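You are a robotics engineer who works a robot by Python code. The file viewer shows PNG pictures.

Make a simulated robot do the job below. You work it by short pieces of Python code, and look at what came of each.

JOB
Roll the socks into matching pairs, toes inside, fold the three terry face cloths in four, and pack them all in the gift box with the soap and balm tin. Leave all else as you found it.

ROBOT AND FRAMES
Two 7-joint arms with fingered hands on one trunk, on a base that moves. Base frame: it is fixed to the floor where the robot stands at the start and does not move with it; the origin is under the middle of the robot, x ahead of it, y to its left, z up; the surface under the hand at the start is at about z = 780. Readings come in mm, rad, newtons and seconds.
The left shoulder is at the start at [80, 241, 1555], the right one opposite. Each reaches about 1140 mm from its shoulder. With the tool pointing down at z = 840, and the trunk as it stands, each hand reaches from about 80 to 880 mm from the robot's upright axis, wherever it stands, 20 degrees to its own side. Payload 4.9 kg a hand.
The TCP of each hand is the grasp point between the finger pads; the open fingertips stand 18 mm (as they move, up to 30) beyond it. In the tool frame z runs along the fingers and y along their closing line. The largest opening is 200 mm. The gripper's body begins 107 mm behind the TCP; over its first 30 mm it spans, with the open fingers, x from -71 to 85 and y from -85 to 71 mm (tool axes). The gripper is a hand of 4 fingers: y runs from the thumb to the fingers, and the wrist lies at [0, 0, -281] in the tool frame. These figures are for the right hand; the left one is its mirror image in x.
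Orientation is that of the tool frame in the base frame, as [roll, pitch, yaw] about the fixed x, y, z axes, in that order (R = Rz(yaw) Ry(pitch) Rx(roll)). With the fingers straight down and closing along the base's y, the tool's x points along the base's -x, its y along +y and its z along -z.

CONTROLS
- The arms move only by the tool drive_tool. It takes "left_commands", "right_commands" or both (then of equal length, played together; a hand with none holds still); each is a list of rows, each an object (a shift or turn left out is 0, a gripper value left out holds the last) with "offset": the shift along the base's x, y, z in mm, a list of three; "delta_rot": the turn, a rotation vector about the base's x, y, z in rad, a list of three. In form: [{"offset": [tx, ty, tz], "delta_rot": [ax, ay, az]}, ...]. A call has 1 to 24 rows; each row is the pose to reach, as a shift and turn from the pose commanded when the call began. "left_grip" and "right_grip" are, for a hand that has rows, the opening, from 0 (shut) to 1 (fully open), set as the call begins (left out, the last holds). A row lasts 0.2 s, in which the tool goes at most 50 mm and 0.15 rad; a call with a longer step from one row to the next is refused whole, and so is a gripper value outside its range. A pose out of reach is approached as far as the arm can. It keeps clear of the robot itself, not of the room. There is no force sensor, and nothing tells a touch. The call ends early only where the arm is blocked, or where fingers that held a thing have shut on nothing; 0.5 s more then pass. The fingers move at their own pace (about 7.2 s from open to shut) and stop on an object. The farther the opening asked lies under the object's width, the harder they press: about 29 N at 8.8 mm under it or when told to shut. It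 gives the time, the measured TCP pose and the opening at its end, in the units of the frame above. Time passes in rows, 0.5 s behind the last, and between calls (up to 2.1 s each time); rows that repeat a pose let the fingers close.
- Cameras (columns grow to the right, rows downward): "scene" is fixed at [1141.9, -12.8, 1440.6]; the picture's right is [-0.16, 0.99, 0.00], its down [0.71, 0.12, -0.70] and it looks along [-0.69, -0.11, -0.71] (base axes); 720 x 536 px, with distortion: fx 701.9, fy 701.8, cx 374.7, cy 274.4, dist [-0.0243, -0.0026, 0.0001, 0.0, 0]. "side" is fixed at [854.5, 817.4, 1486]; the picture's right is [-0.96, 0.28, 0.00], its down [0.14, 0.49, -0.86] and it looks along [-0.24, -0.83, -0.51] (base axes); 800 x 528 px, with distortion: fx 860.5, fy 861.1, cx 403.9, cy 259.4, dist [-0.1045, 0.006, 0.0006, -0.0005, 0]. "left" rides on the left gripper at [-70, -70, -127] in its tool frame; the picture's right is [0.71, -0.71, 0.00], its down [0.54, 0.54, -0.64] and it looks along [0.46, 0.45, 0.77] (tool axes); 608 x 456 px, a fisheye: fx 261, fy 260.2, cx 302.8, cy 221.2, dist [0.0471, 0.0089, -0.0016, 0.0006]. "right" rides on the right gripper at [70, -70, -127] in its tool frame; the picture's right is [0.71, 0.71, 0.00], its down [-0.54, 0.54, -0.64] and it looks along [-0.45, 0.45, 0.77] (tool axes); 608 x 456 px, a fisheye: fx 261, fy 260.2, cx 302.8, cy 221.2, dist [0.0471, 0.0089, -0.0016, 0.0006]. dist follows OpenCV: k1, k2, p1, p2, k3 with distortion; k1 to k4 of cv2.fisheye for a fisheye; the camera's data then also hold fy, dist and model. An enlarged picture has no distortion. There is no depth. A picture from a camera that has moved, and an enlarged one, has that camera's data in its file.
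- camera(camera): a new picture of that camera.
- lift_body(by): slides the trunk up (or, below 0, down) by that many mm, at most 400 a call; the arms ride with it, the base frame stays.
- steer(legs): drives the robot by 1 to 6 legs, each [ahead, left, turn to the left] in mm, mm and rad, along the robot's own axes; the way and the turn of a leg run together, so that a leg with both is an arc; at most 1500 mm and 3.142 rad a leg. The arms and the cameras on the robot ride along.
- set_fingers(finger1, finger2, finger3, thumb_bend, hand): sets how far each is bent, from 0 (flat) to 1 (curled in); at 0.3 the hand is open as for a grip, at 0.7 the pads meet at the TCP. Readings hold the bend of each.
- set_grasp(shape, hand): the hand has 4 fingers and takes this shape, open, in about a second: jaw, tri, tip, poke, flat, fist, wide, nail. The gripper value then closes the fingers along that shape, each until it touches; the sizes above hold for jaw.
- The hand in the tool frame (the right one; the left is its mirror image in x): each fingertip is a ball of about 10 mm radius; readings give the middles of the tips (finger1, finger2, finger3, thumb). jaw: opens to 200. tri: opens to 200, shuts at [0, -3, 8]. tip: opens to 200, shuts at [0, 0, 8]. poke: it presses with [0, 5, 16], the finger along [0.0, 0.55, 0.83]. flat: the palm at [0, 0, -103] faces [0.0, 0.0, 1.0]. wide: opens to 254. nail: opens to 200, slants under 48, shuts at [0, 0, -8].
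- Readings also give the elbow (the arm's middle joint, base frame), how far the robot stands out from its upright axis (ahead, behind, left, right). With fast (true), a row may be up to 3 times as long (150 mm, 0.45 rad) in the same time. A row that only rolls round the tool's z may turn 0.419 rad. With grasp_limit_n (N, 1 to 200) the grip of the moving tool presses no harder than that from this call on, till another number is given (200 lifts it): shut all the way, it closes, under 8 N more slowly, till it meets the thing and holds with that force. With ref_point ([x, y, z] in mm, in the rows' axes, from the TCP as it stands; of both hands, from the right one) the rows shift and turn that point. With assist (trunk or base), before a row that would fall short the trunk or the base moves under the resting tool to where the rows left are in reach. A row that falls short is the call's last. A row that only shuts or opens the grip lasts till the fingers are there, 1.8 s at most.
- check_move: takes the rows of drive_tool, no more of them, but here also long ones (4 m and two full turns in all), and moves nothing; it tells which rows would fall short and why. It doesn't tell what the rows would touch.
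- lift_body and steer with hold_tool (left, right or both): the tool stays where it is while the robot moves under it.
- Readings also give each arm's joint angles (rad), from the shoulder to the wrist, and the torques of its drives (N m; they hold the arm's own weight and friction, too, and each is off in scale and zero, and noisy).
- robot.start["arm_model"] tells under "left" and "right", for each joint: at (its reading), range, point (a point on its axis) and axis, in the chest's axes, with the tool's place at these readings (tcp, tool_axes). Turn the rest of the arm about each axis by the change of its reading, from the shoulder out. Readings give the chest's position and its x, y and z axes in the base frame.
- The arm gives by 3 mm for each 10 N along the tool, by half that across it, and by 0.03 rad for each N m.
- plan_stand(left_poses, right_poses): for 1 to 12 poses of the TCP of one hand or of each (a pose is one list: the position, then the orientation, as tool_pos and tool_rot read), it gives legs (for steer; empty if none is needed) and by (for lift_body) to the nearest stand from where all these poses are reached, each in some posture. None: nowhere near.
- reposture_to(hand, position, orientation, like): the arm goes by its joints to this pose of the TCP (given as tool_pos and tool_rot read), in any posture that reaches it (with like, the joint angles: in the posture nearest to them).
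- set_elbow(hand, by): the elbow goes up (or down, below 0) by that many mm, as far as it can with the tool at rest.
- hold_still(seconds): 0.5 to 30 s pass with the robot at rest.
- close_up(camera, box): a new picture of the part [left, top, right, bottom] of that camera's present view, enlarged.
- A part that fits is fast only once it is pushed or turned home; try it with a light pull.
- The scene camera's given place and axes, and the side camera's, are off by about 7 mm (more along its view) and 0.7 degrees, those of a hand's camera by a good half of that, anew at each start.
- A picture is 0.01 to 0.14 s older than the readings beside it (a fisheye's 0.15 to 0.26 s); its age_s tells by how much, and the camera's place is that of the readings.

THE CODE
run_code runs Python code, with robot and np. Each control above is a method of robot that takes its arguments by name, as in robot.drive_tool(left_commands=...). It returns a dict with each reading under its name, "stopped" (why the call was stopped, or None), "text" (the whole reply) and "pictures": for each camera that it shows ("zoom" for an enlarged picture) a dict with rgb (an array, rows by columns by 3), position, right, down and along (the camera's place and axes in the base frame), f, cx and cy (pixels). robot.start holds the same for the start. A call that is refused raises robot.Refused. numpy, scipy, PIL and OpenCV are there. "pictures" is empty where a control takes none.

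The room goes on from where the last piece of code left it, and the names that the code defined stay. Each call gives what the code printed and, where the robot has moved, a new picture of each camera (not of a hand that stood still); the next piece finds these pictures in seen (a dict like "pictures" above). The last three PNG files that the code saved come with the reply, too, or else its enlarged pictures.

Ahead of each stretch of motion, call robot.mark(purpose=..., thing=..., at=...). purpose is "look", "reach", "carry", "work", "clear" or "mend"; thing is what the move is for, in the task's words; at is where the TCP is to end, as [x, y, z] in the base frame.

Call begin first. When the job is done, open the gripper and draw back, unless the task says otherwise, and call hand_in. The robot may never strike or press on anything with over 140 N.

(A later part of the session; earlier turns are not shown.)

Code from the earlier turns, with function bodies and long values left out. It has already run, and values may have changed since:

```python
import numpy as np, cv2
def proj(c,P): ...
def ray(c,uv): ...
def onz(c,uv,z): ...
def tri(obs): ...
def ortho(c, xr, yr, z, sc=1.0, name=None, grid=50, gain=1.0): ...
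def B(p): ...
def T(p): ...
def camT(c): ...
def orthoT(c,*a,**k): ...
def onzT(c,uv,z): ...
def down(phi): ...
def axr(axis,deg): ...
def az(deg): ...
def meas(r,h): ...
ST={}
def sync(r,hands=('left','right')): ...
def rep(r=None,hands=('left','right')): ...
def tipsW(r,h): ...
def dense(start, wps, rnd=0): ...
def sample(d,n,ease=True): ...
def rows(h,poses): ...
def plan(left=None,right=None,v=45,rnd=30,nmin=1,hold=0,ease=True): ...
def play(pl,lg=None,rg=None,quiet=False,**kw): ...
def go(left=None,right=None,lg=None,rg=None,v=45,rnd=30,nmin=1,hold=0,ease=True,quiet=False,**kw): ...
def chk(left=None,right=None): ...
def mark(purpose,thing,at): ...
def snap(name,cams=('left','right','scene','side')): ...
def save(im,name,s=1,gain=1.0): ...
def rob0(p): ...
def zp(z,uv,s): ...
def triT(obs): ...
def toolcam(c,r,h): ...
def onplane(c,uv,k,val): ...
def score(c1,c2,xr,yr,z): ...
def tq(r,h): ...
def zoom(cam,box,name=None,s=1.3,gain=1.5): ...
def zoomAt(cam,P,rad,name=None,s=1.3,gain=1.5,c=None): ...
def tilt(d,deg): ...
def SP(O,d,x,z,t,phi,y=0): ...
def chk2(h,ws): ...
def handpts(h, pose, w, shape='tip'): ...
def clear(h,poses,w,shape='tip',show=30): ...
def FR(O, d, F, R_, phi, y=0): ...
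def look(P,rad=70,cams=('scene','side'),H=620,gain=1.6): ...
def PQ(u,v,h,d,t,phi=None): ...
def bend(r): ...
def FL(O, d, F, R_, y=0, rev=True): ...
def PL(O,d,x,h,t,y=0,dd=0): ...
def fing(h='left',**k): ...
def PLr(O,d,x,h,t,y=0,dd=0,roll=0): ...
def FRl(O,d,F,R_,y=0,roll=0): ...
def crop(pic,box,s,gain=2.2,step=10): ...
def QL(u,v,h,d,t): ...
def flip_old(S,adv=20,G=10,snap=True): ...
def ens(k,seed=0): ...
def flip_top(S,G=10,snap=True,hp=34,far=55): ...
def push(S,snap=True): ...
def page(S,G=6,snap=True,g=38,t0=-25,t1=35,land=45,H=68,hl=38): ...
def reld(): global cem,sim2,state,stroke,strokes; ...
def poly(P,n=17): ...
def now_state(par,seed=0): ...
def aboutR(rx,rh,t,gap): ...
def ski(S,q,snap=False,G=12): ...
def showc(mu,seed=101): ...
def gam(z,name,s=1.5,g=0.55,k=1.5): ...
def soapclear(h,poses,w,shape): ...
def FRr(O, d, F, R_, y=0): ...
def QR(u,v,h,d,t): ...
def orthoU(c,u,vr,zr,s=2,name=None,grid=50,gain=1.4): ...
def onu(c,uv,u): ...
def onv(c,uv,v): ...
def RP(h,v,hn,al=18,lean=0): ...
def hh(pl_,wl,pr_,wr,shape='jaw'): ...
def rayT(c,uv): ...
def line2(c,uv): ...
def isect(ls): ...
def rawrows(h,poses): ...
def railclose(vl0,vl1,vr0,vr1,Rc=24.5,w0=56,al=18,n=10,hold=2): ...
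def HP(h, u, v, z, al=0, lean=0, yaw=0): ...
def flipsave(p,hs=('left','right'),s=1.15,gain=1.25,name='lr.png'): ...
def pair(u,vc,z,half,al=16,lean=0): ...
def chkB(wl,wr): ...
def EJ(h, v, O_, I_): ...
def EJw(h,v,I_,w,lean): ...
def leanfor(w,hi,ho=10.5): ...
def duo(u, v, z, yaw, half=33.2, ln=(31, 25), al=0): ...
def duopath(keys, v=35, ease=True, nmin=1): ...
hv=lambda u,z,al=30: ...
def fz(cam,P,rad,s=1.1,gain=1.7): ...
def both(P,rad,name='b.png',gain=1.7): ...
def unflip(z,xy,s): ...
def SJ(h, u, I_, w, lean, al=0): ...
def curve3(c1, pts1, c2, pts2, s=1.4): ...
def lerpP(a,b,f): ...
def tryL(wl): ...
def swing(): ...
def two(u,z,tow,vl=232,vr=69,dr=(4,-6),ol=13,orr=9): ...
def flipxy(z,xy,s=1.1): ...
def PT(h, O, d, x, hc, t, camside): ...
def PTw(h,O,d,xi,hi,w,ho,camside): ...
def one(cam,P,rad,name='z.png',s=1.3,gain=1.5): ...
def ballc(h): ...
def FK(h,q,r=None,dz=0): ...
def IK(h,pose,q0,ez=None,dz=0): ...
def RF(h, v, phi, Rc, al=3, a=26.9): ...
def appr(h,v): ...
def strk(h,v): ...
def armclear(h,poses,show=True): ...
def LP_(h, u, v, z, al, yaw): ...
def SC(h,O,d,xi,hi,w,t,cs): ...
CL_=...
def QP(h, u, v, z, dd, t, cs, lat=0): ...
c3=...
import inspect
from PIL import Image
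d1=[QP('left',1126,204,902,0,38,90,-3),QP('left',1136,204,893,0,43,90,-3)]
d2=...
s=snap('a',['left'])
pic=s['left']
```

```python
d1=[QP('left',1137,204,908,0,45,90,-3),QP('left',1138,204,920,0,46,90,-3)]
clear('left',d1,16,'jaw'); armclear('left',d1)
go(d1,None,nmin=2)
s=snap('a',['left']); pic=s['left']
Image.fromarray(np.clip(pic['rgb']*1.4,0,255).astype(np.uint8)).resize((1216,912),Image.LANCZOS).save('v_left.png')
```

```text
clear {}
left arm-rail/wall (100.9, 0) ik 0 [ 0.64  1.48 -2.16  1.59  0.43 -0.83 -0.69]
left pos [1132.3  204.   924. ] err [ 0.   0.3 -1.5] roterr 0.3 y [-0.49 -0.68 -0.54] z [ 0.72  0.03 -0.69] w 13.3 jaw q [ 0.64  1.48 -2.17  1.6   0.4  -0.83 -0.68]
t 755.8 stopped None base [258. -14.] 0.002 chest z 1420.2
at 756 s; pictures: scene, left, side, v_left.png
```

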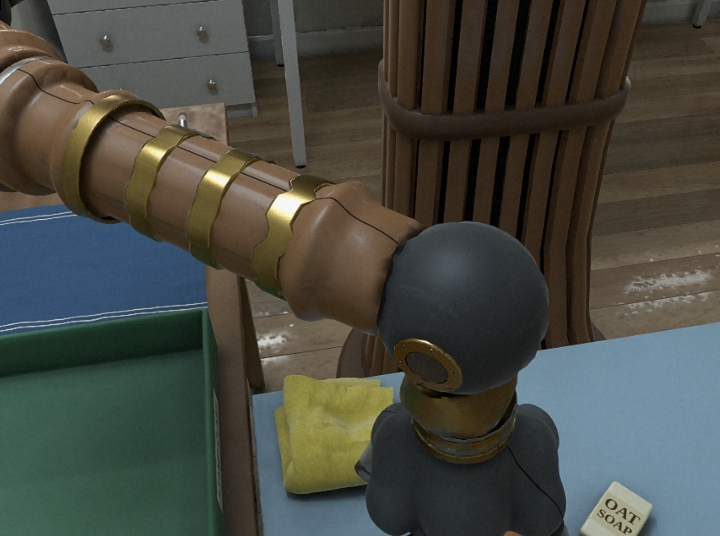

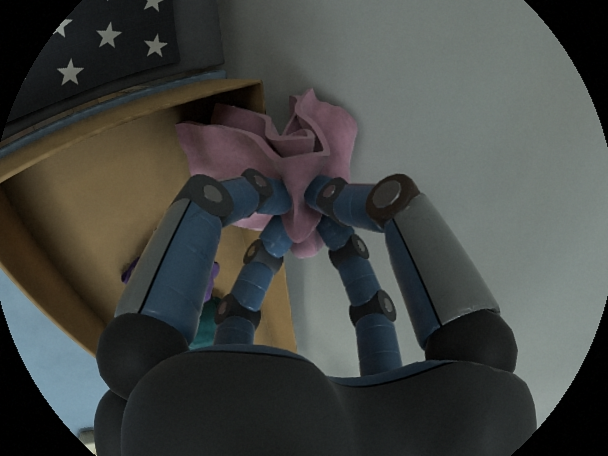

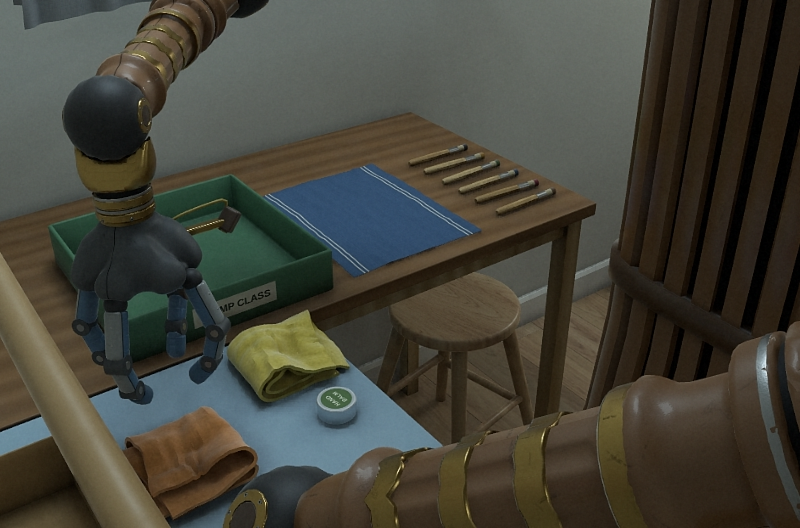

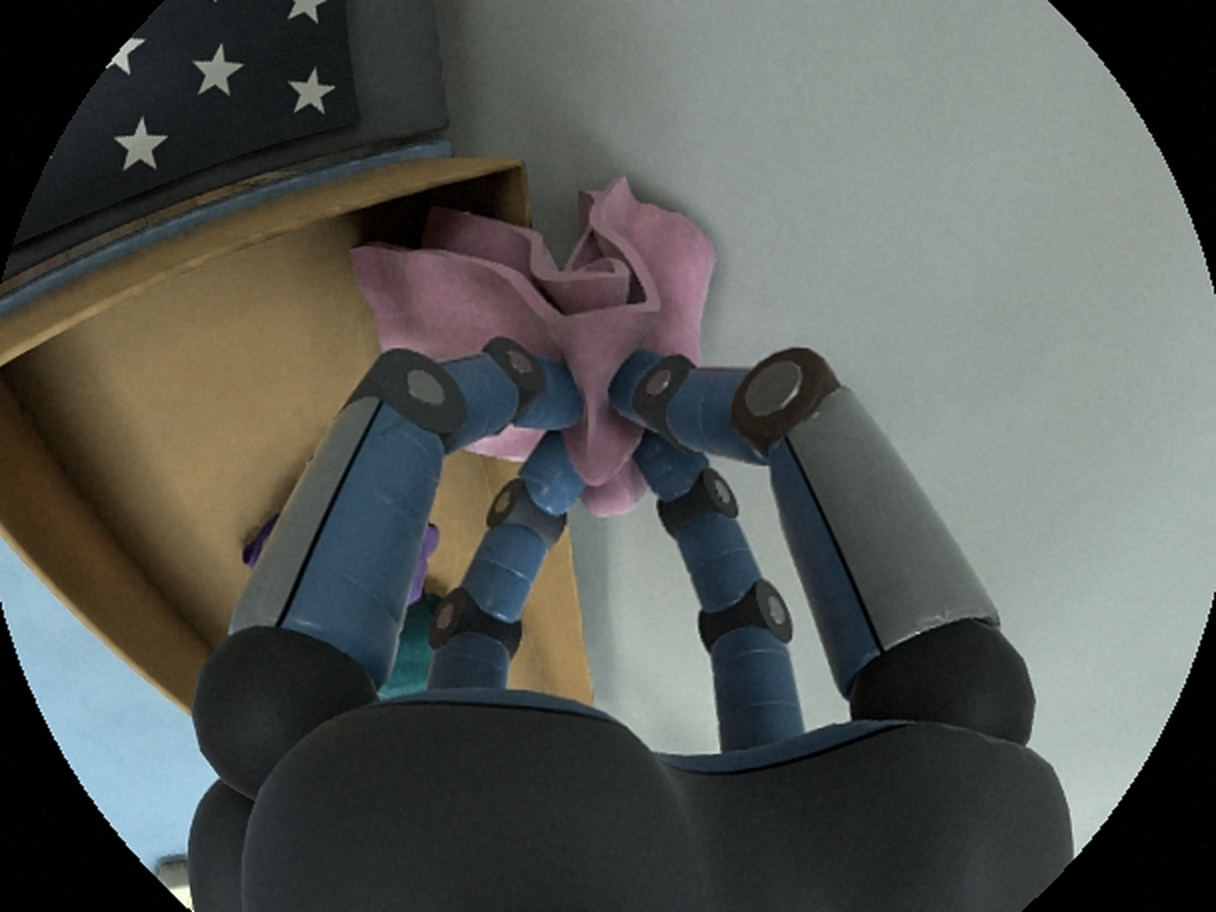

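```python
print(T(np.array(pic['position'])))
for nm,uv in dict(botcorner=(352/2,248/2),botedge=(382/2,350/2),botfar=(470/2,453/2),botfar2=(520/2,460/2),inner=(430/2,208/2)).items():
    print(nm,[np.round(onzT(pic,uv,z)).tolist() for z in (786,795,805,820,840)])
```

```text
[1042.4771041   299.04994135 1015.9       ]
botcorner [[1118.0, 244.0, 786.0], [1115.0, 247.0, 795.0], [1112.0, 249.0, 805.0], [1107.0, 252.0, 820.0], [1100.0, 257.0, 840.0]]
botedge [[1119.0, 192.0, 786.0], [1116.0, 196.0, 795.0], [1113.0, 201.0, 805.0], [1108.0, 208.0, 820.0], [1101.0, 217.0, 840.0]]
botfar [[1153.0, 107.0, 786.0], [1149.0, 114.0, 795.0], [1144.0, 122.0, 805.0], [1137.0, 135.0, 820.0], [1127.0, 152.0, 840.0]]
botfar2 [[1187.0, 79.0, 786.0], [1182.0, 88.0, 795.0], [1175.0, 98.0, 805.0], [1166.0, 112.0, 820.0], [1153.0, 131.0, 840.0]]
inner [[1160.0, 251.0, 786.0], [1155.0, 253.0, 795.0], [1150.0, 255.0, 805.0], [1142.0, 258.0, 820.0], [1132.0, 263.0, 840.0]]
at 756 s; pictures: none, as the robot has not moved
```

```python
d2=[QP('left',1137,204,903,0,47,90,-3),QP('left',1114,204,897,0,46,90,-3),QP('left',1090,204,891,0,44,90,-3),QP('left',1070,204,877,0,36,90,-3)]
d3=[QP('left',1057,204,852,0,23,90,-3),QP('left',1049,204,827,0,14,90,-3),QP('left',1046,204,808,0,11,90,-3)]
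clear('left',d2+d3,16,'jaw'); armclear('left',d2+d3); chk2('left',d2+d3)
play({'left':d2})
s=snap('a',['left']); pic=s['left']
Image.fromarray(np.clip(pic['rgb']*1.4,0,255).astype(np.uint8)).resize((1216,912),Image.LANCZOS).save('v_left.png')
```

```text
clear {'boxF': (9.3, 6, 1), 'boxL': (13.1, 6, 2), 'purpleB': (4.9, 6, 1), 'table': (14.4, 6, 1)}
left arm-rail/wall (100.7, 5) ik 0 [ 0.53  1.41 -2.15  1.31  1.32 -0.89 -1.38]
left ['every row is in reach']
left pos [1065.8  203.6  881.6] err [ 0.5 -0.1 -1.9] roterr 0.2 y [-0.57 -0.68 -0.46] z [ 0.59  0.05 -0.81] w 13.3 jaw q [ 0.65  1.49 -2.22  1.67  0.58 -0.86 -0.74]
t 757.6 stopped None base [258. -14.] 0.002 chest z 1420.2
at 758 s; pictures: scene, left, side, v_left.png
```

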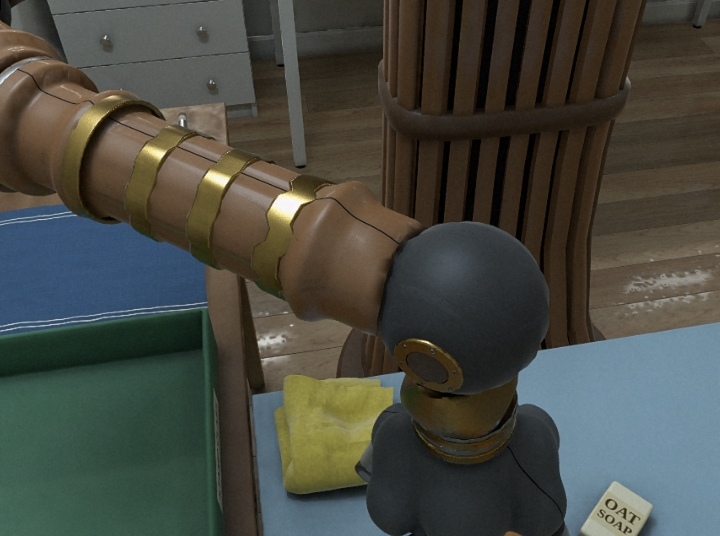

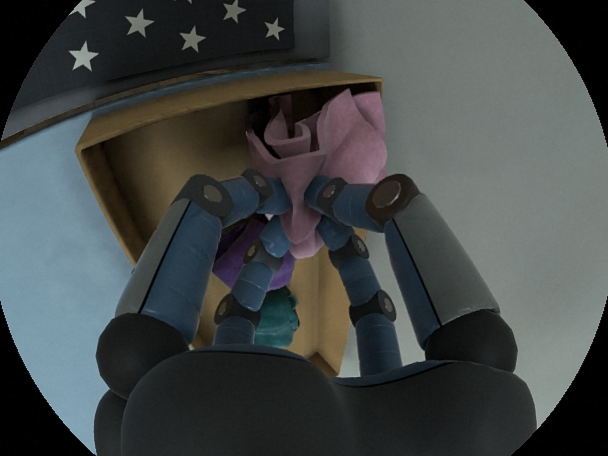

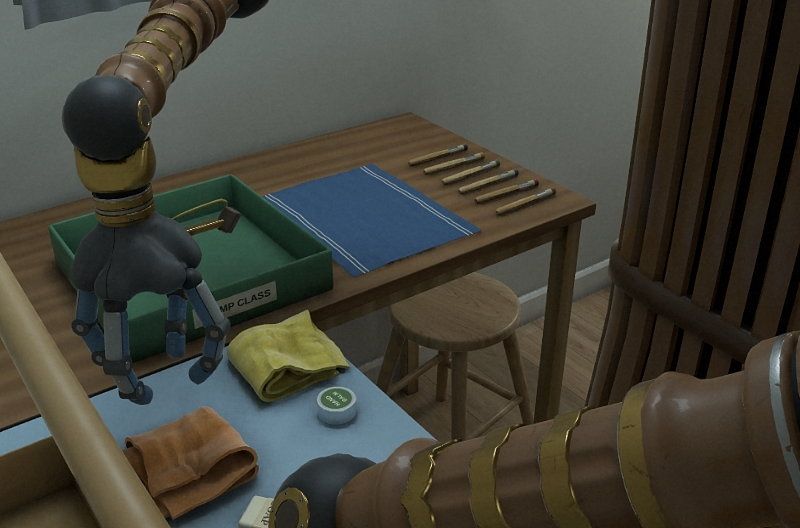

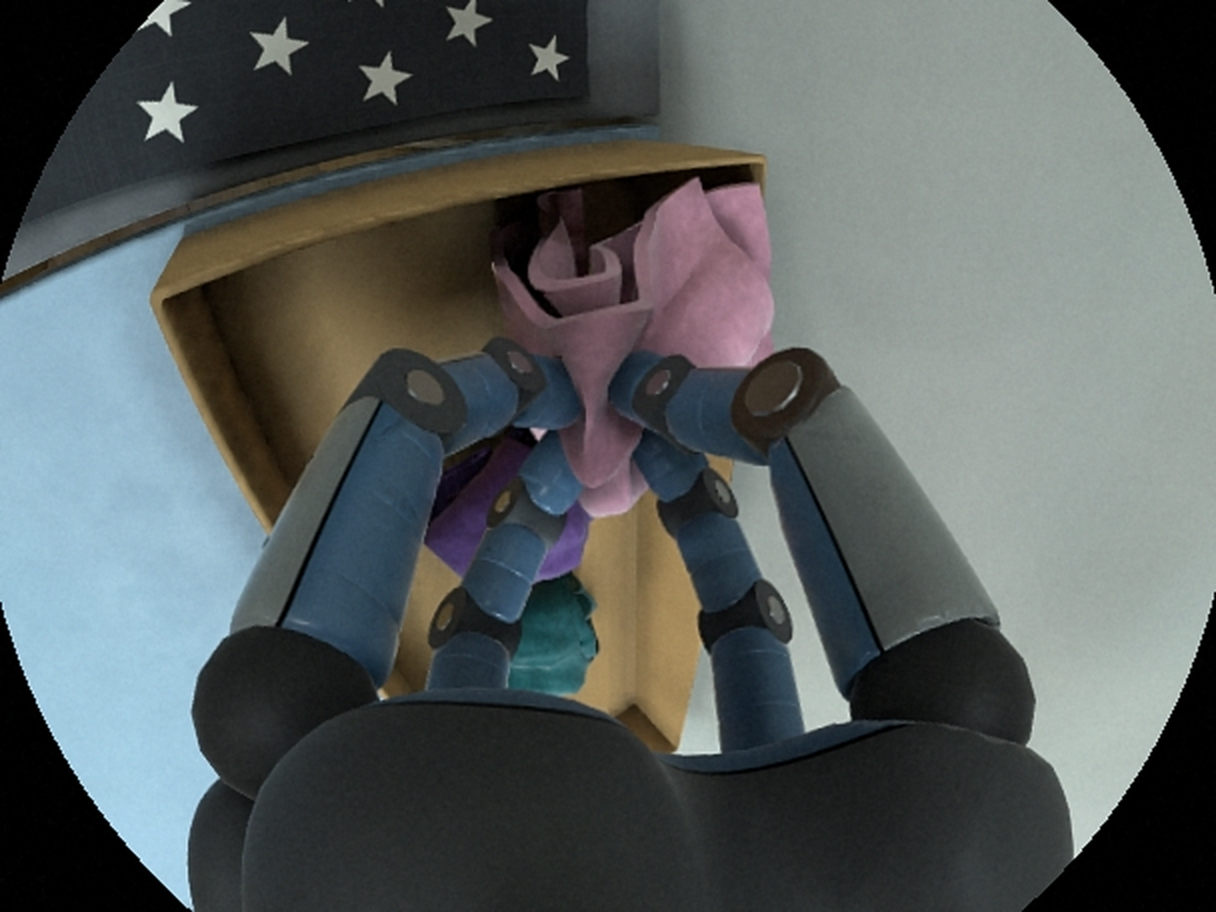

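```python
one('left',(1100,245,810),70,'z.png',gain=3.0)
for nm,uv in dict(a=(497/2,205/2),b=(545/2,195/2),c=(582/2,192/2)).items():
    print(nm,[np.round(onzT(pic,uv,z)).tolist() for z in (786,795,805,820,840)])
```

```text
a [[1083.0, 255.0, 786.0], [1079.0, 257.0, 795.0], [1075.0, 259.0, 805.0], [1068.0, 262.0, 820.0], [1059.0, 266.0, 840.0]]
b [[1106.0, 256.0, 786.0], [1101.0, 258.0, 795.0], [1096.0, 260.0, 805.0], [1087.0, 263.0, 820.0], [1076.0, 267.0, 840.0]]
c [[1125.0, 254.0, 786.0], [1119.0, 256.0, 795.0], [1113.0, 258.0, 805.0], [1103.0, 261.0, 820.0], [1090.0, 266.0, 840.0]]
at 758 s; pictures: z.png
```

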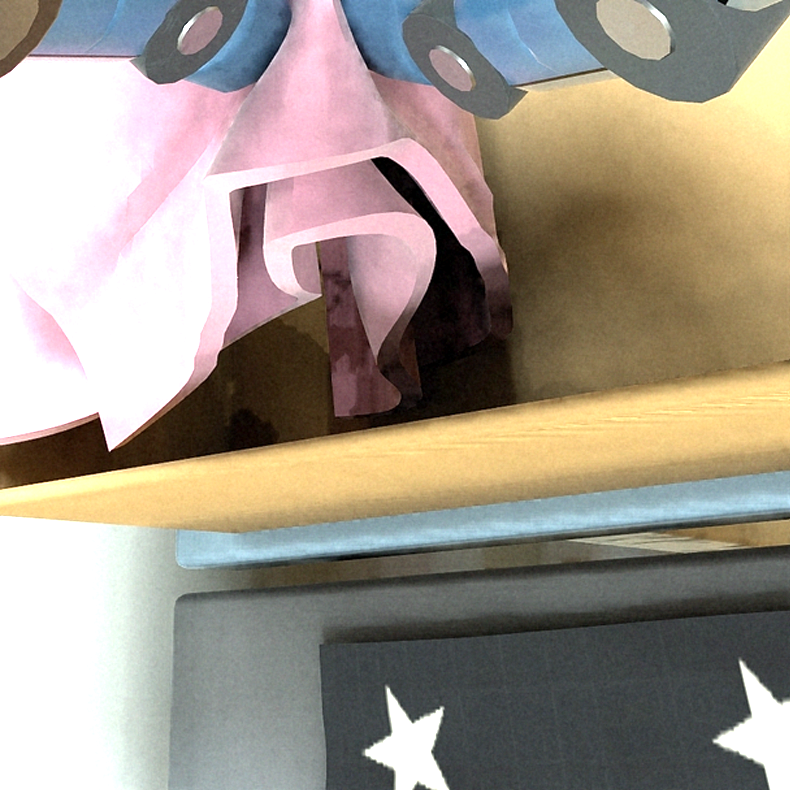

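```python
play({'left':d3+[d3[-1]][:0]})
s=snap('a',['left']); pic=s['left']
Image.fromarray(np.clip(pic['rgb']*1.6,0,255).astype(np.uint8)).resize((1216,912),Image.LANCZOS).save('v_left.png')
```

```text
Traceback (most recent call last):
  File "code330", line 1, in <module>
    play({'left':d3+[d3[-1]][:0]})
    ~~~~^^^^^^^^^^^^^^^^^^^^^^^^^^
Refused: row 1 steps farther than a row can; nothing moved
at 758 s; pictures: scene, side
```

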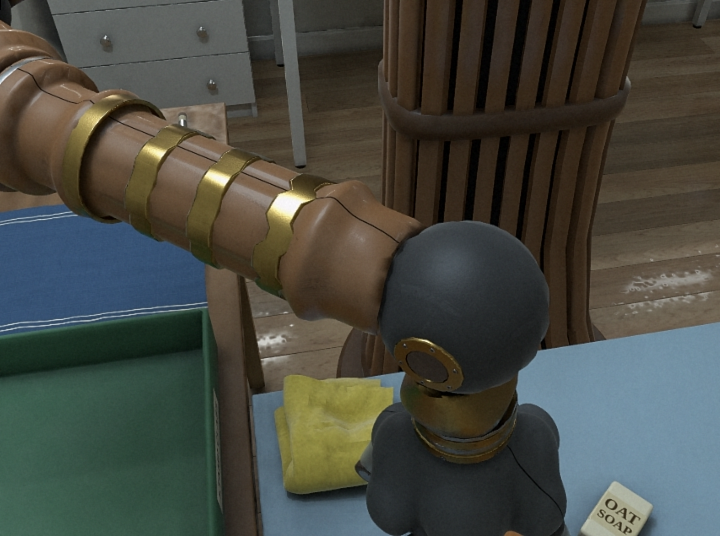

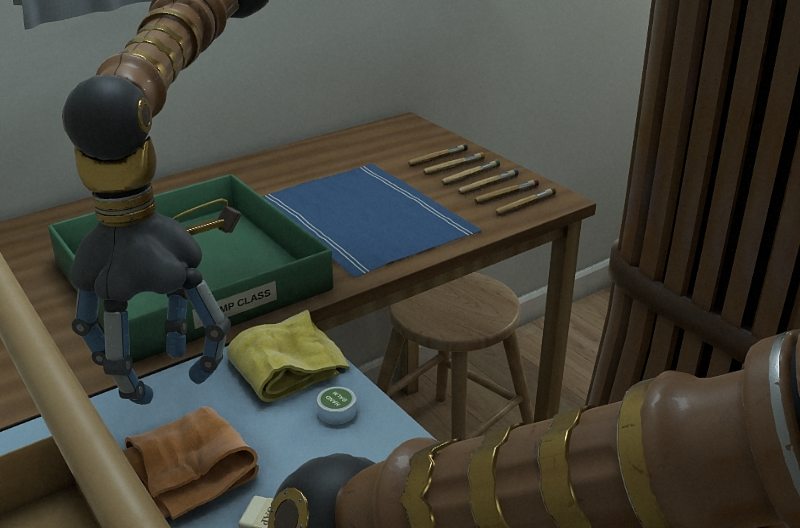

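```python
d3=[QP('left',1060,204,862,0,28.5,90,-3),QP('left',1053,204,843,0,21,90,-3),QP('left',1048,204,824,0,14.5,90,-3),QP('left',1046,204,809,0,11,90,-3)]
clear('left',d3,16,'jaw')
play({'left':d3})
s=snap('a',['left']); pic=s['left']
Image.fromarray(np.clip(pic['rgb']*1.6,0,255).astype(np.uint8)).resize((1216,912),Image.LANCZOS).save('v_left.png')
```

```text
clear {'boxF': (9.6, 3, 1), 'boxL': (13.3, 3, 2), 'purpleB': (5.0, 3, 1), 'table': (15.4, 3, 1)}
left pos [1045.3  202.7  819.2] err [ 0.8 -0.9  2.4] roterr 0.6 y [-0.69 -0.7  -0.18] z [ 0.2   0.05 -0.98] w 13.3 jaw q [ 0.52  1.45 -2.2   1.35  1.33 -0.85 -1.34]
t 758.9 stopped None base [258. -14.] 0.002 chest z 1419.7
at 759 s; pictures: scene, left, side, v_left.png
```

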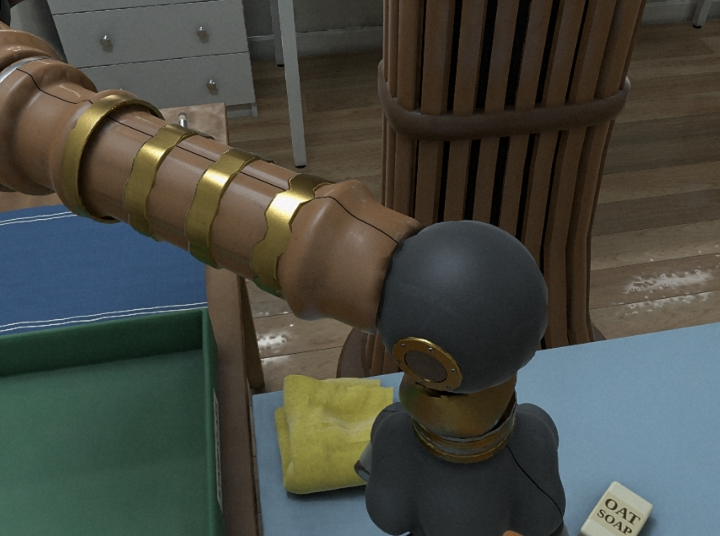

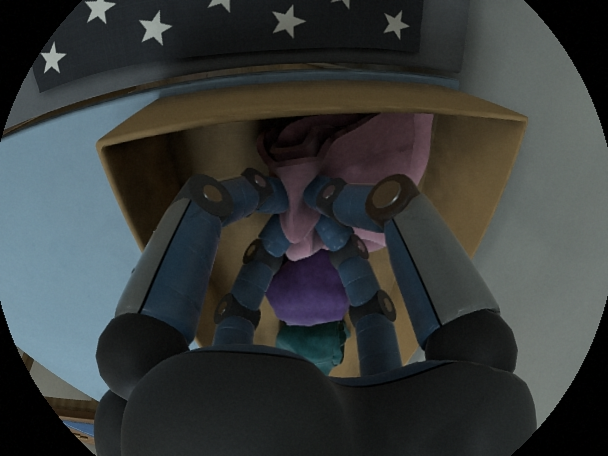

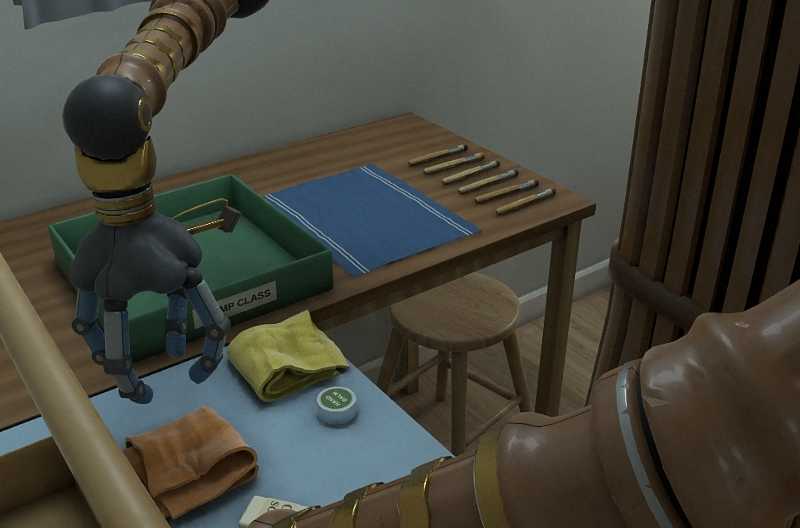

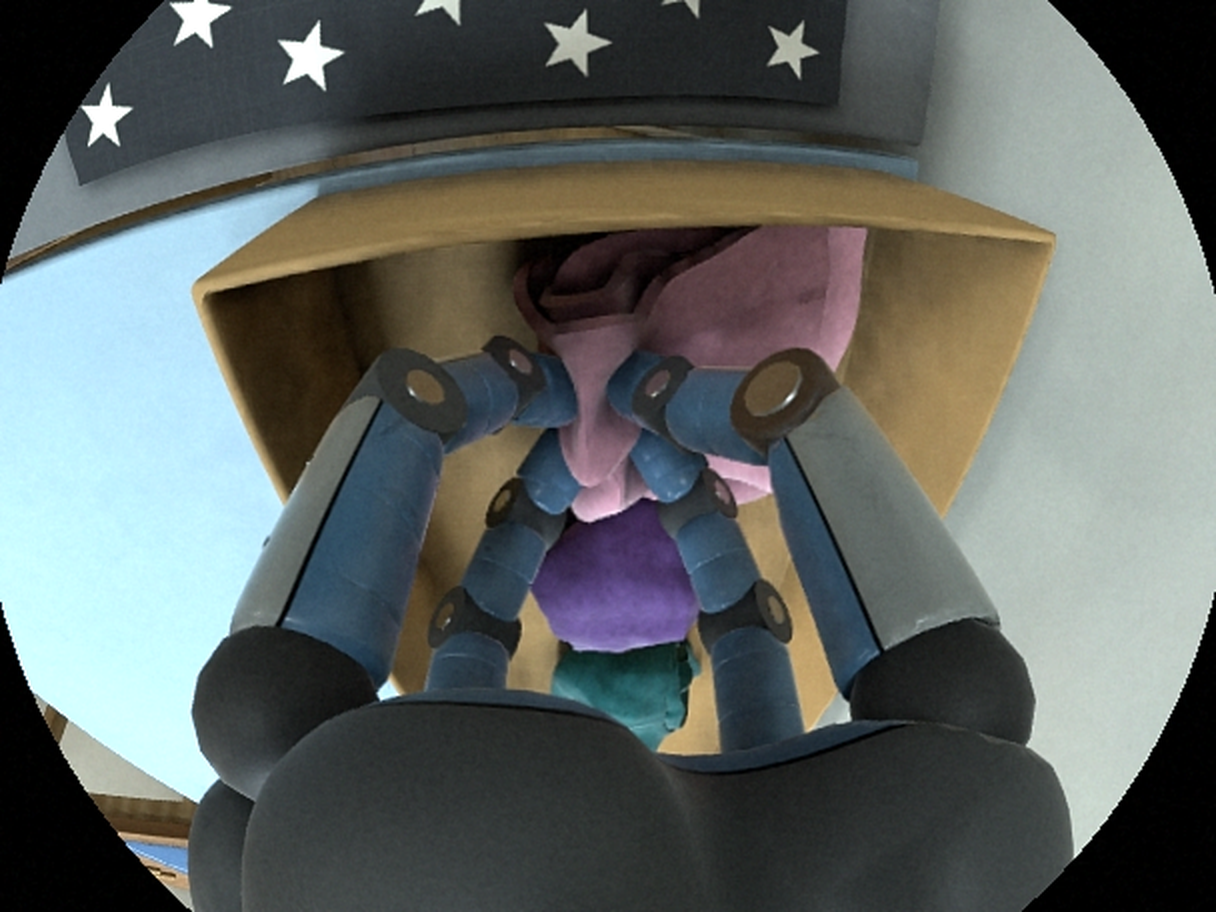

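```python
for nm,uv in dict(l3=(865/2,232/2),l3b=(858/2,310/2),top=(828/2,232/2),topb=(826/2,320/2),far=(770/2,495/2),crease=(515/2,285/2)).items():
    print(nm,[np.round(onzT(pic,uv,z)).tolist() for z in (786,795,805,820)])
r3=[QP('left',1046,204,811,0,10.5,90,-3),QP('left',1046,204,813,0,10,90,-3),QP('left',1045,204,815,0,9,90,-3),QP('left',1044,204,818,0,8,90,-3),QP('left',1043,203,821,0,7,90,-3),QP('left',1043,203,826,0,6,90,-3),QP('left',1043,202,836,0,6,90,-3),QP('left',1044,202,854,0,7,90,-3),QP('left',1044,201,878,0,9,90,-3),QP('left',1042,201,898,0,12,90,-3)]
ws=[18,23,28,34,39,45,50,50,50,50]
for p,w in zip(r3,ws): clear('left',[p],w,'jaw')
armclear('left',r3)
```

```text
l3 [[1153.0, 253.0, 786.0], [1145.0, 256.0, 795.0], [1137.0, 258.0, 805.0], [1125.0, 262.0, 820.0]]
l3b [[1157.0, 221.0, 786.0], [1150.0, 225.0, 795.0], [1141.0, 230.0, 805.0], [1128.0, 237.0, 820.0]]
top [[1136.0, 253.0, 786.0], [1129.0, 255.0, 795.0], [1122.0, 258.0, 805.0], [1112.0, 262.0, 820.0]]
topb [[1142.0, 217.0, 786.0], [1136.0, 221.0, 795.0], [1128.0, 226.0, 805.0], [1117.0, 234.0, 820.0]]
far [[1134.0, 125.0, 786.0], [1128.0, 134.0, 795.0], [1121.0, 145.0, 805.0], [1110.0, 161.0, 820.0]]
crease [[1024.0, 239.0, 786.0], [1024.0, 242.0, 795.0], [1024.0, 245.0, 805.0], [1023.0, 251.0, 820.0]]
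clear {'boxF': (9.7, 0, 1), 'boxL': (13.3, 0, 2), 'purpleB': (5.2, 0, 1), 'table': (17.4, 0, 1)}
clear {'boxF': (9.5, 0, 1), 'boxL': (13.0, 0, 2), 'purpleB': (5.2, 0, 1), 'table': (19.1, 0, 1)}
clear {'boxF': (9.1, 0, 1), 'boxL': (13.2, 0, 2), 'purpleB': (5.2, 0, 1), 'table': (21.0, 0, 1)}
clear {'boxF': (9.3, 0, 1), 'boxL': (13.6, 0, 2), 'purpleB': (5.3, 0, 1), 'table': (23.8, 0, 1)}
clear {'boxF': (10.2, 0, 1), 'boxL': (14.9, 0, 2), 'purpleB': (4.7, 0, 1), 'table': (26.9, 0, 1)}
clear {'boxF': (12.6, 0, 1), 'boxL': (15.5, 0, 2), 'purpleB': (5.4, 0, 1)}
clear {'boxF': (16.2, 0, 1), 'boxL': (18.5, 0, 2), 'purpleB': (8.3, 0, 1)}
clear {'boxF': (24.5, 0, 1), 'boxL': (24.1, 0, 2), 'purpleB': (19.0, 0, 1)}
clear {}
clear {}
left arm-rail/wall (46.4, 9) ik 0 [ 0.57  1.57 -2.14  1.49  1.38 -0.93 -1.32]
at 759 s; pictures: none, as the robot has not moved
```

```python
mark('clear','pink face cloth',(1042,201,898))
play({'left':r3},lg=0.25)
s=snap('a',['left']); pic=s['left']
Image.fromarray(np.clip(pic['rgb']*1.6,0,255).astype(np.uint8)).resize((1216,912),Image.LANCZOS).save('v_left.png')
orthoT(pic,(940,1190),(60,300),805,3.5,'o.png',20,1.8)
```

```text
left pos [1041.2  201.1  905.7] err [ 0.9  0.5 -0.1] roterr 0.3 y [-0.69 -0.7  -0.19] z [ 0.21  0.05 -0.98] w 49.6 jaw q [ 0.57  1.59 -2.15  1.51  1.37 -0.92 -1.29]
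t 761.5 stopped None base [258. -14.] 0.002 chest z 1422.7
at 761 s; pictures: scene, left, side, v_left.png, o.png
```

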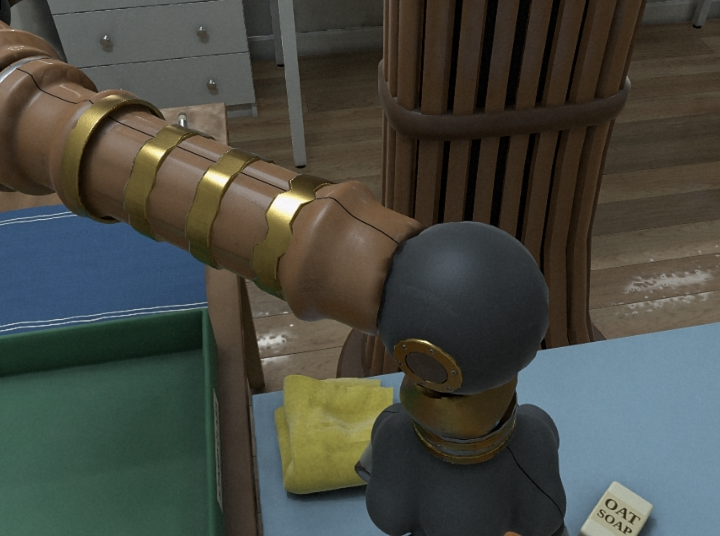

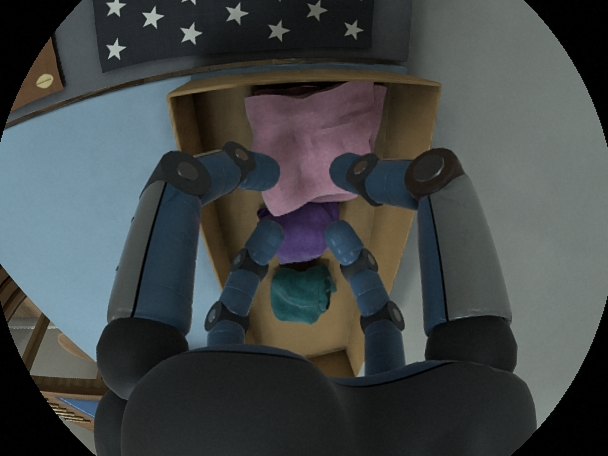

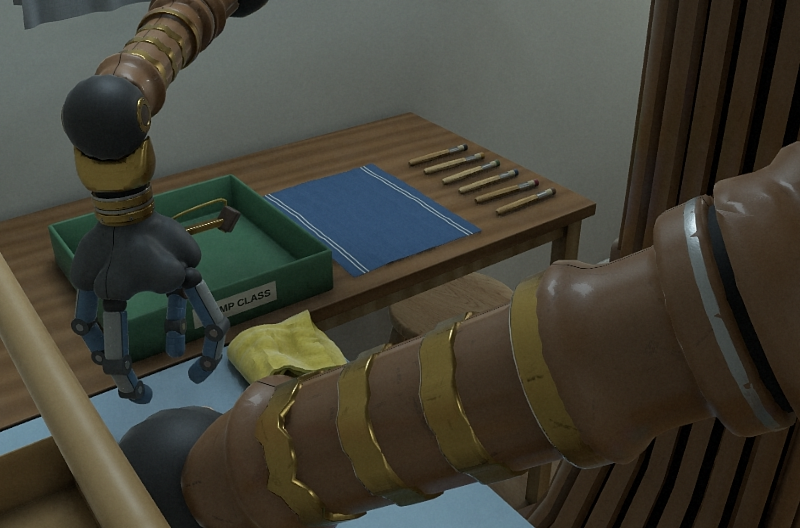

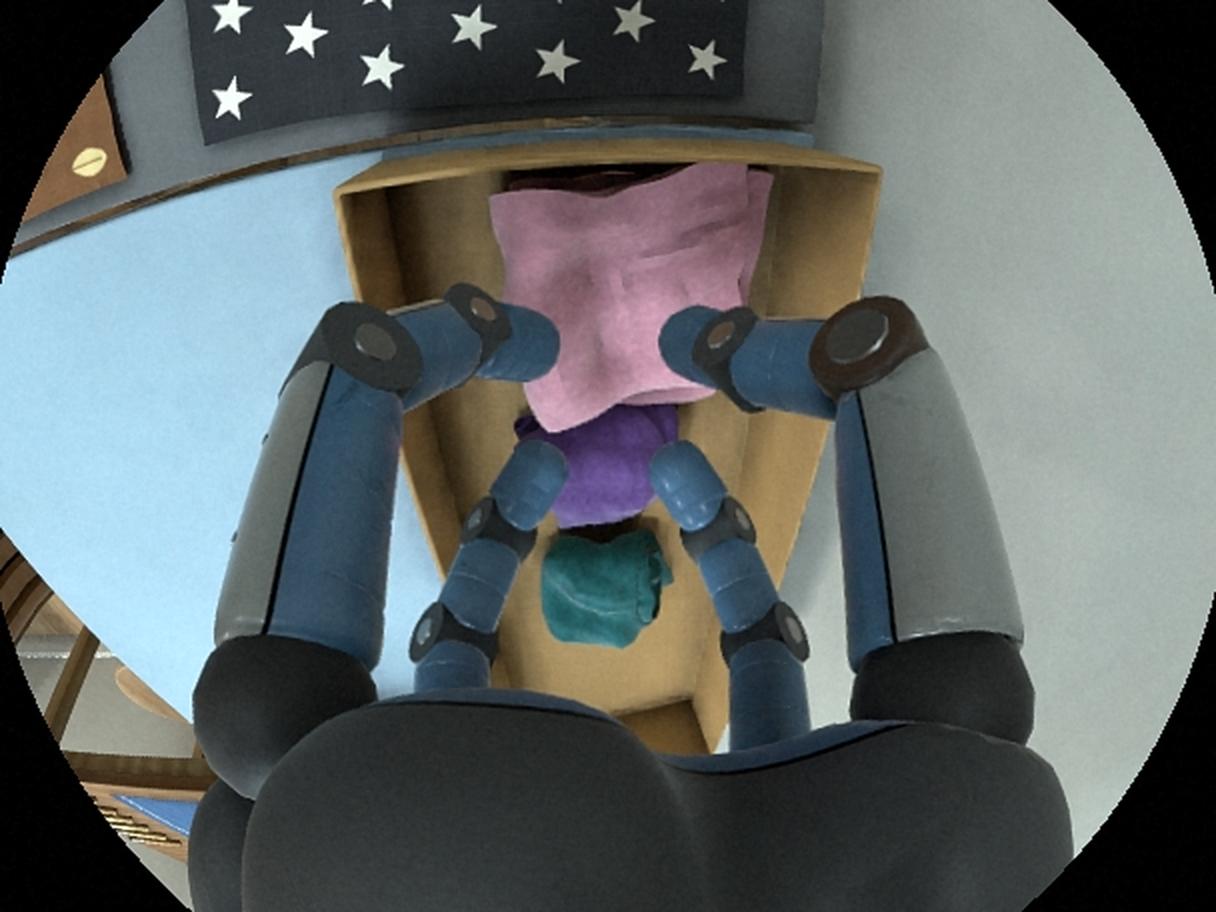

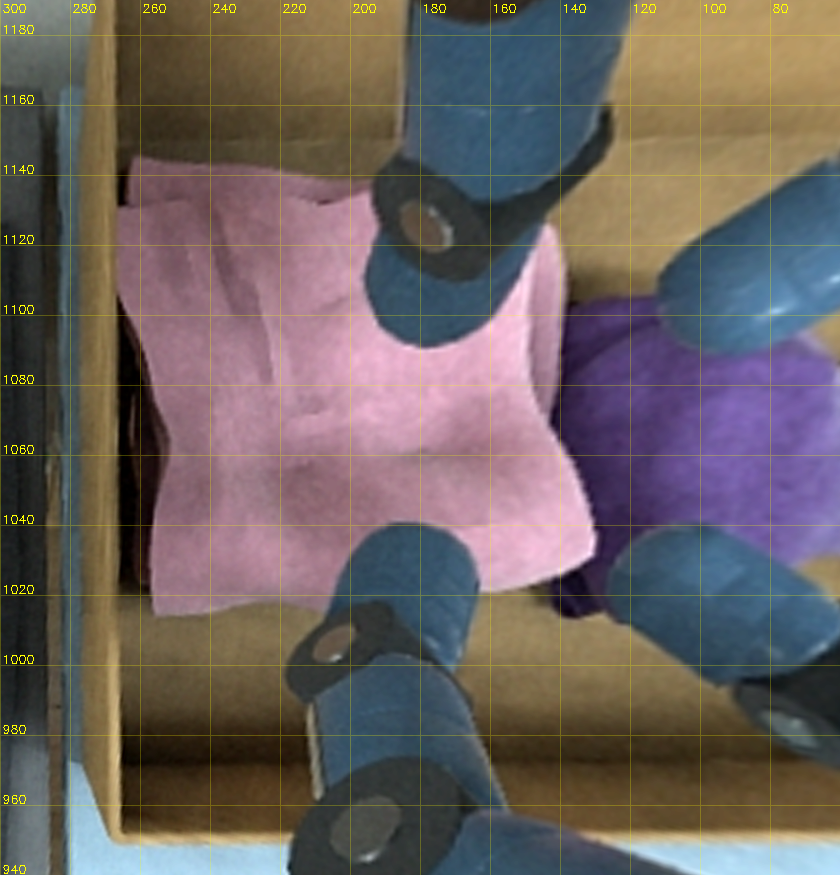

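```python
s=snap('a',['right','side','scene']); pic=s['right']
Image.fromarray(np.clip(pic['rgb']*1.3,0,255).astype(np.uint8)).resize((1216,912),Image.LANCZOS).save('v_right.png')
orthoT(pic,(740,980),(-360,-120),800,3.5,'o.png',20,1.4)
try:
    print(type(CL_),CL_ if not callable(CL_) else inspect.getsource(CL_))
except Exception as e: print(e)
print(leanfor(66,31,12))
```

```text
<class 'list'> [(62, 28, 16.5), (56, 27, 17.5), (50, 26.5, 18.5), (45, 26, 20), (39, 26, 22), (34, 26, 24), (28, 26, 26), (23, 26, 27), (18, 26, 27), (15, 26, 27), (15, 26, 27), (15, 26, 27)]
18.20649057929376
at 761 s; pictures: v_right.png, o.png
```

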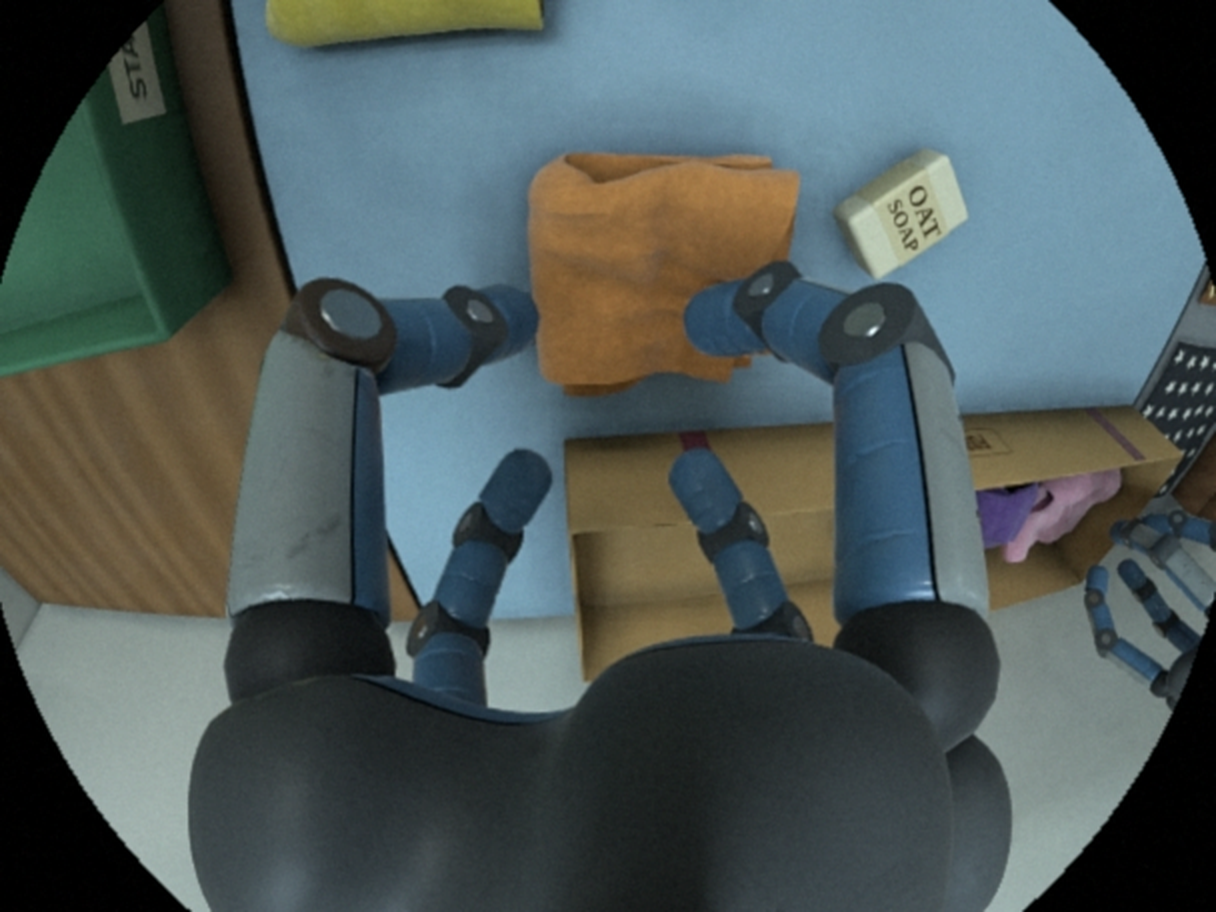

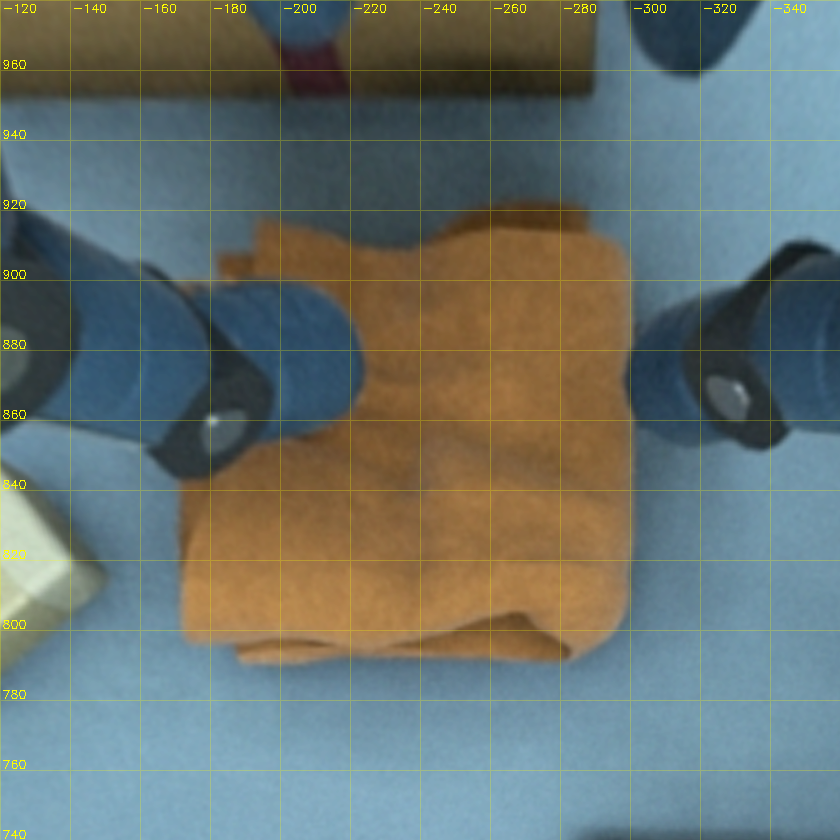

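```python
O=(853,-301); d=90; cs=90
p0=PTw('right',O,d,49,31,66,12,cs)
pm=(p0[0]+np.array([0,-2,42]),p0[1])
cl=[SC('right',O,d,50,hi,w,t,cs) for w,hi,t in CL_]
clear('right',[pm,p0],66,'jaw'); clear('right',cl[:3],56,'jaw'); clear('right',cl[3:],30,'jaw')
chk2('right',[pm,p0]+cl[:10])
mark('reach','orange face cloth',p0[0])
go(None,[pm,p0],rg=0.33,v=30,grasp_limit_n=10)
s=snap('a',['right']); pic=s['right']
Image.fromarray(np.clip(pic['rgb']*1.3,0,255).astype(np.uint8)).resize((1216,912),Image.LANCZOS).save('v_right.png')
```

```text
clear {'orange': (-12.0, 1, 0), 'table': (1.5, 1, 2)}
clear {'orange': (-12.0, 0, 0), 'table': (-0.4, 2, 2)}
clear {'orange': (-13.0, 5, 2), 'table': (0.3, 3, 2)}
right ['every row is in reach']
right pos [ 853.5 -283.2  809.4] err [0.5 0.1 0.3] roterr 0.2 y [0.71 0.67 0.22] z [ 0.    0.31 -0.95] w 66.4 jaw q [ 1.2   1.01 -1.87  1.72  1.22 -1.21 -0.19]
t 762.9 stopped None base [258. -14.] 0.002 chest z 1419.9
at 763 s; pictures: scene, right, side, v_right.png
```

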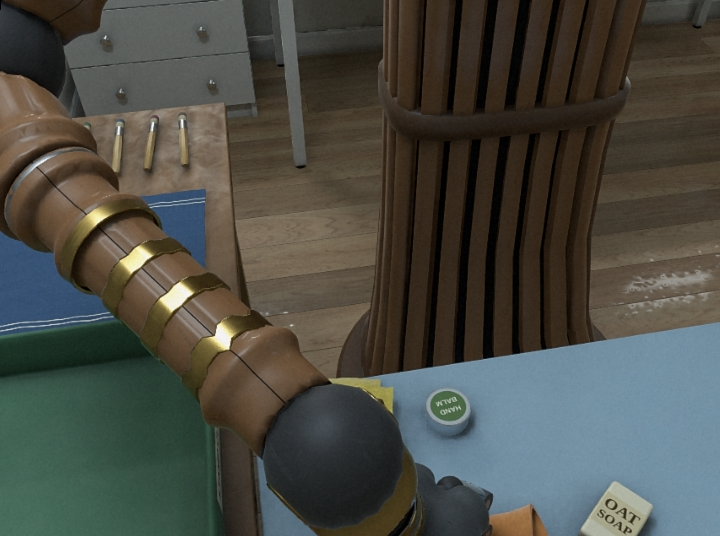

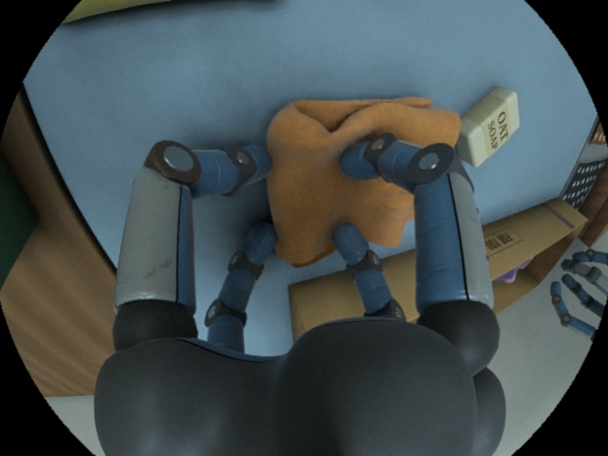

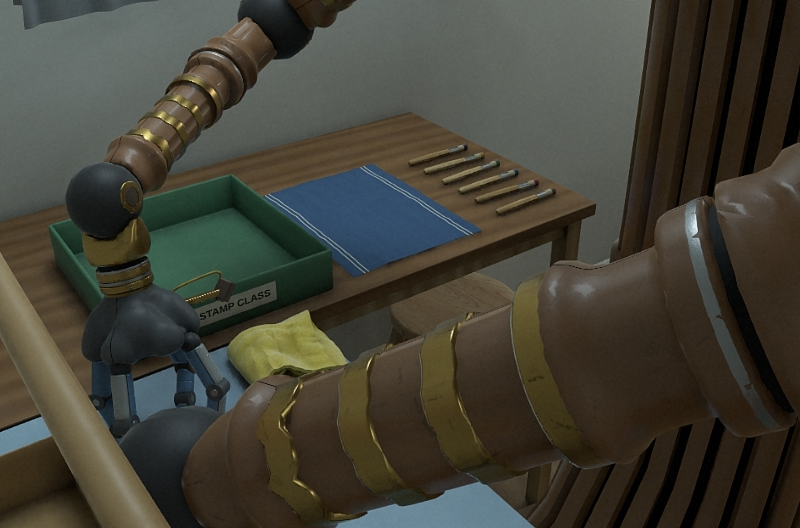

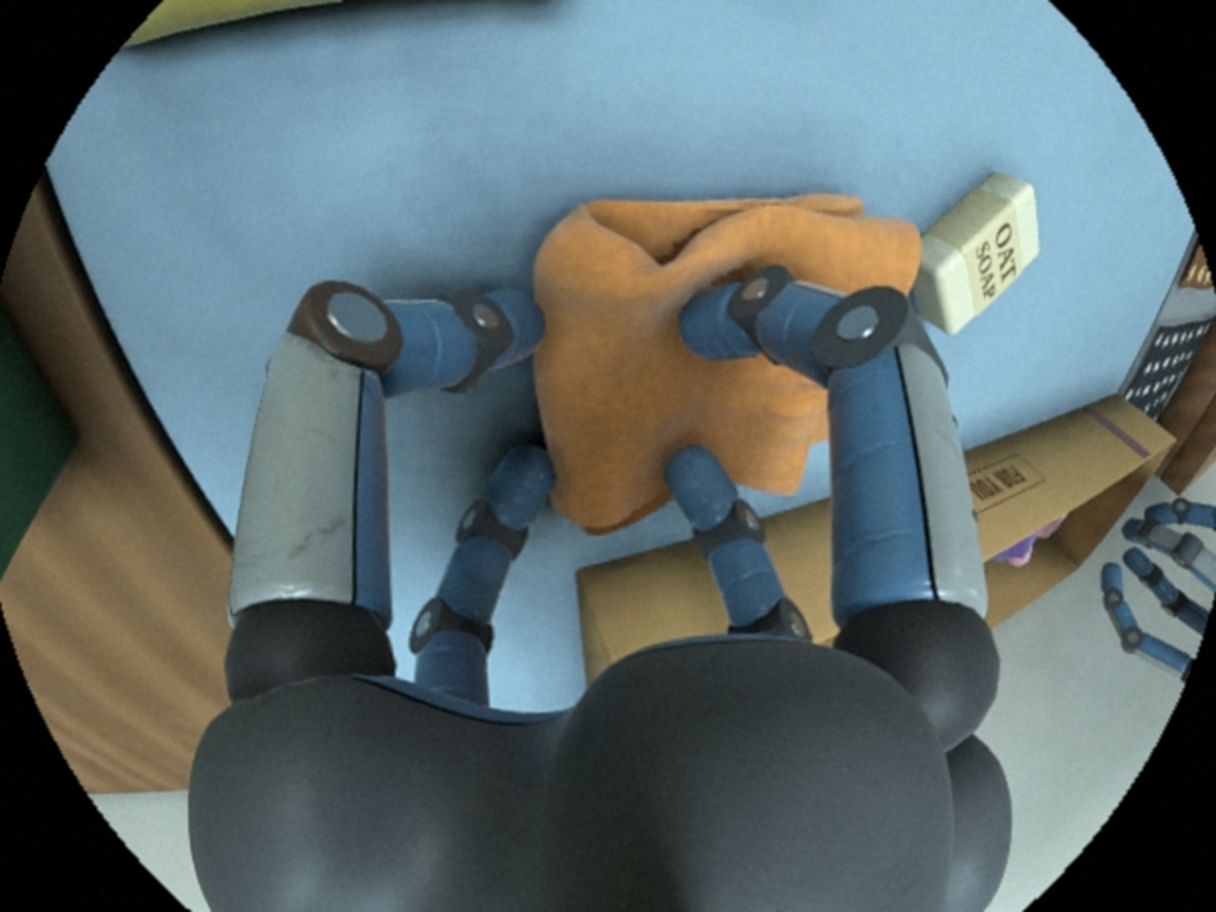

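```python
mark('reach','orange face cloth',cl[-1][0])
play({'right':cl[:11]},rg=0.0,grasp_limit_n=10)
s=snap('a',['right']); pic=s['right']
Image.fromarray(np.clip(pic['rgb']*1.3,0,255).astype(np.uint8)).resize((1216,912),Image.LANCZOS).save('v_right.png')
```

```text
right pos [ 853.  -265.5  808. ] err [-0.   0.2  0.5] roterr 0.1 y [0.71 0.63 0.32] z [-0.    0.45 -0.89] w 16.1 jaw q [ 1.24  0.95 -1.84  1.67  1.34 -1.17 -0.33]
t 765.5 stopped None base [258. -14.] 0.002 chest z 1419.8
at 765 s; pictures: scene, right, side, v_right.png
```

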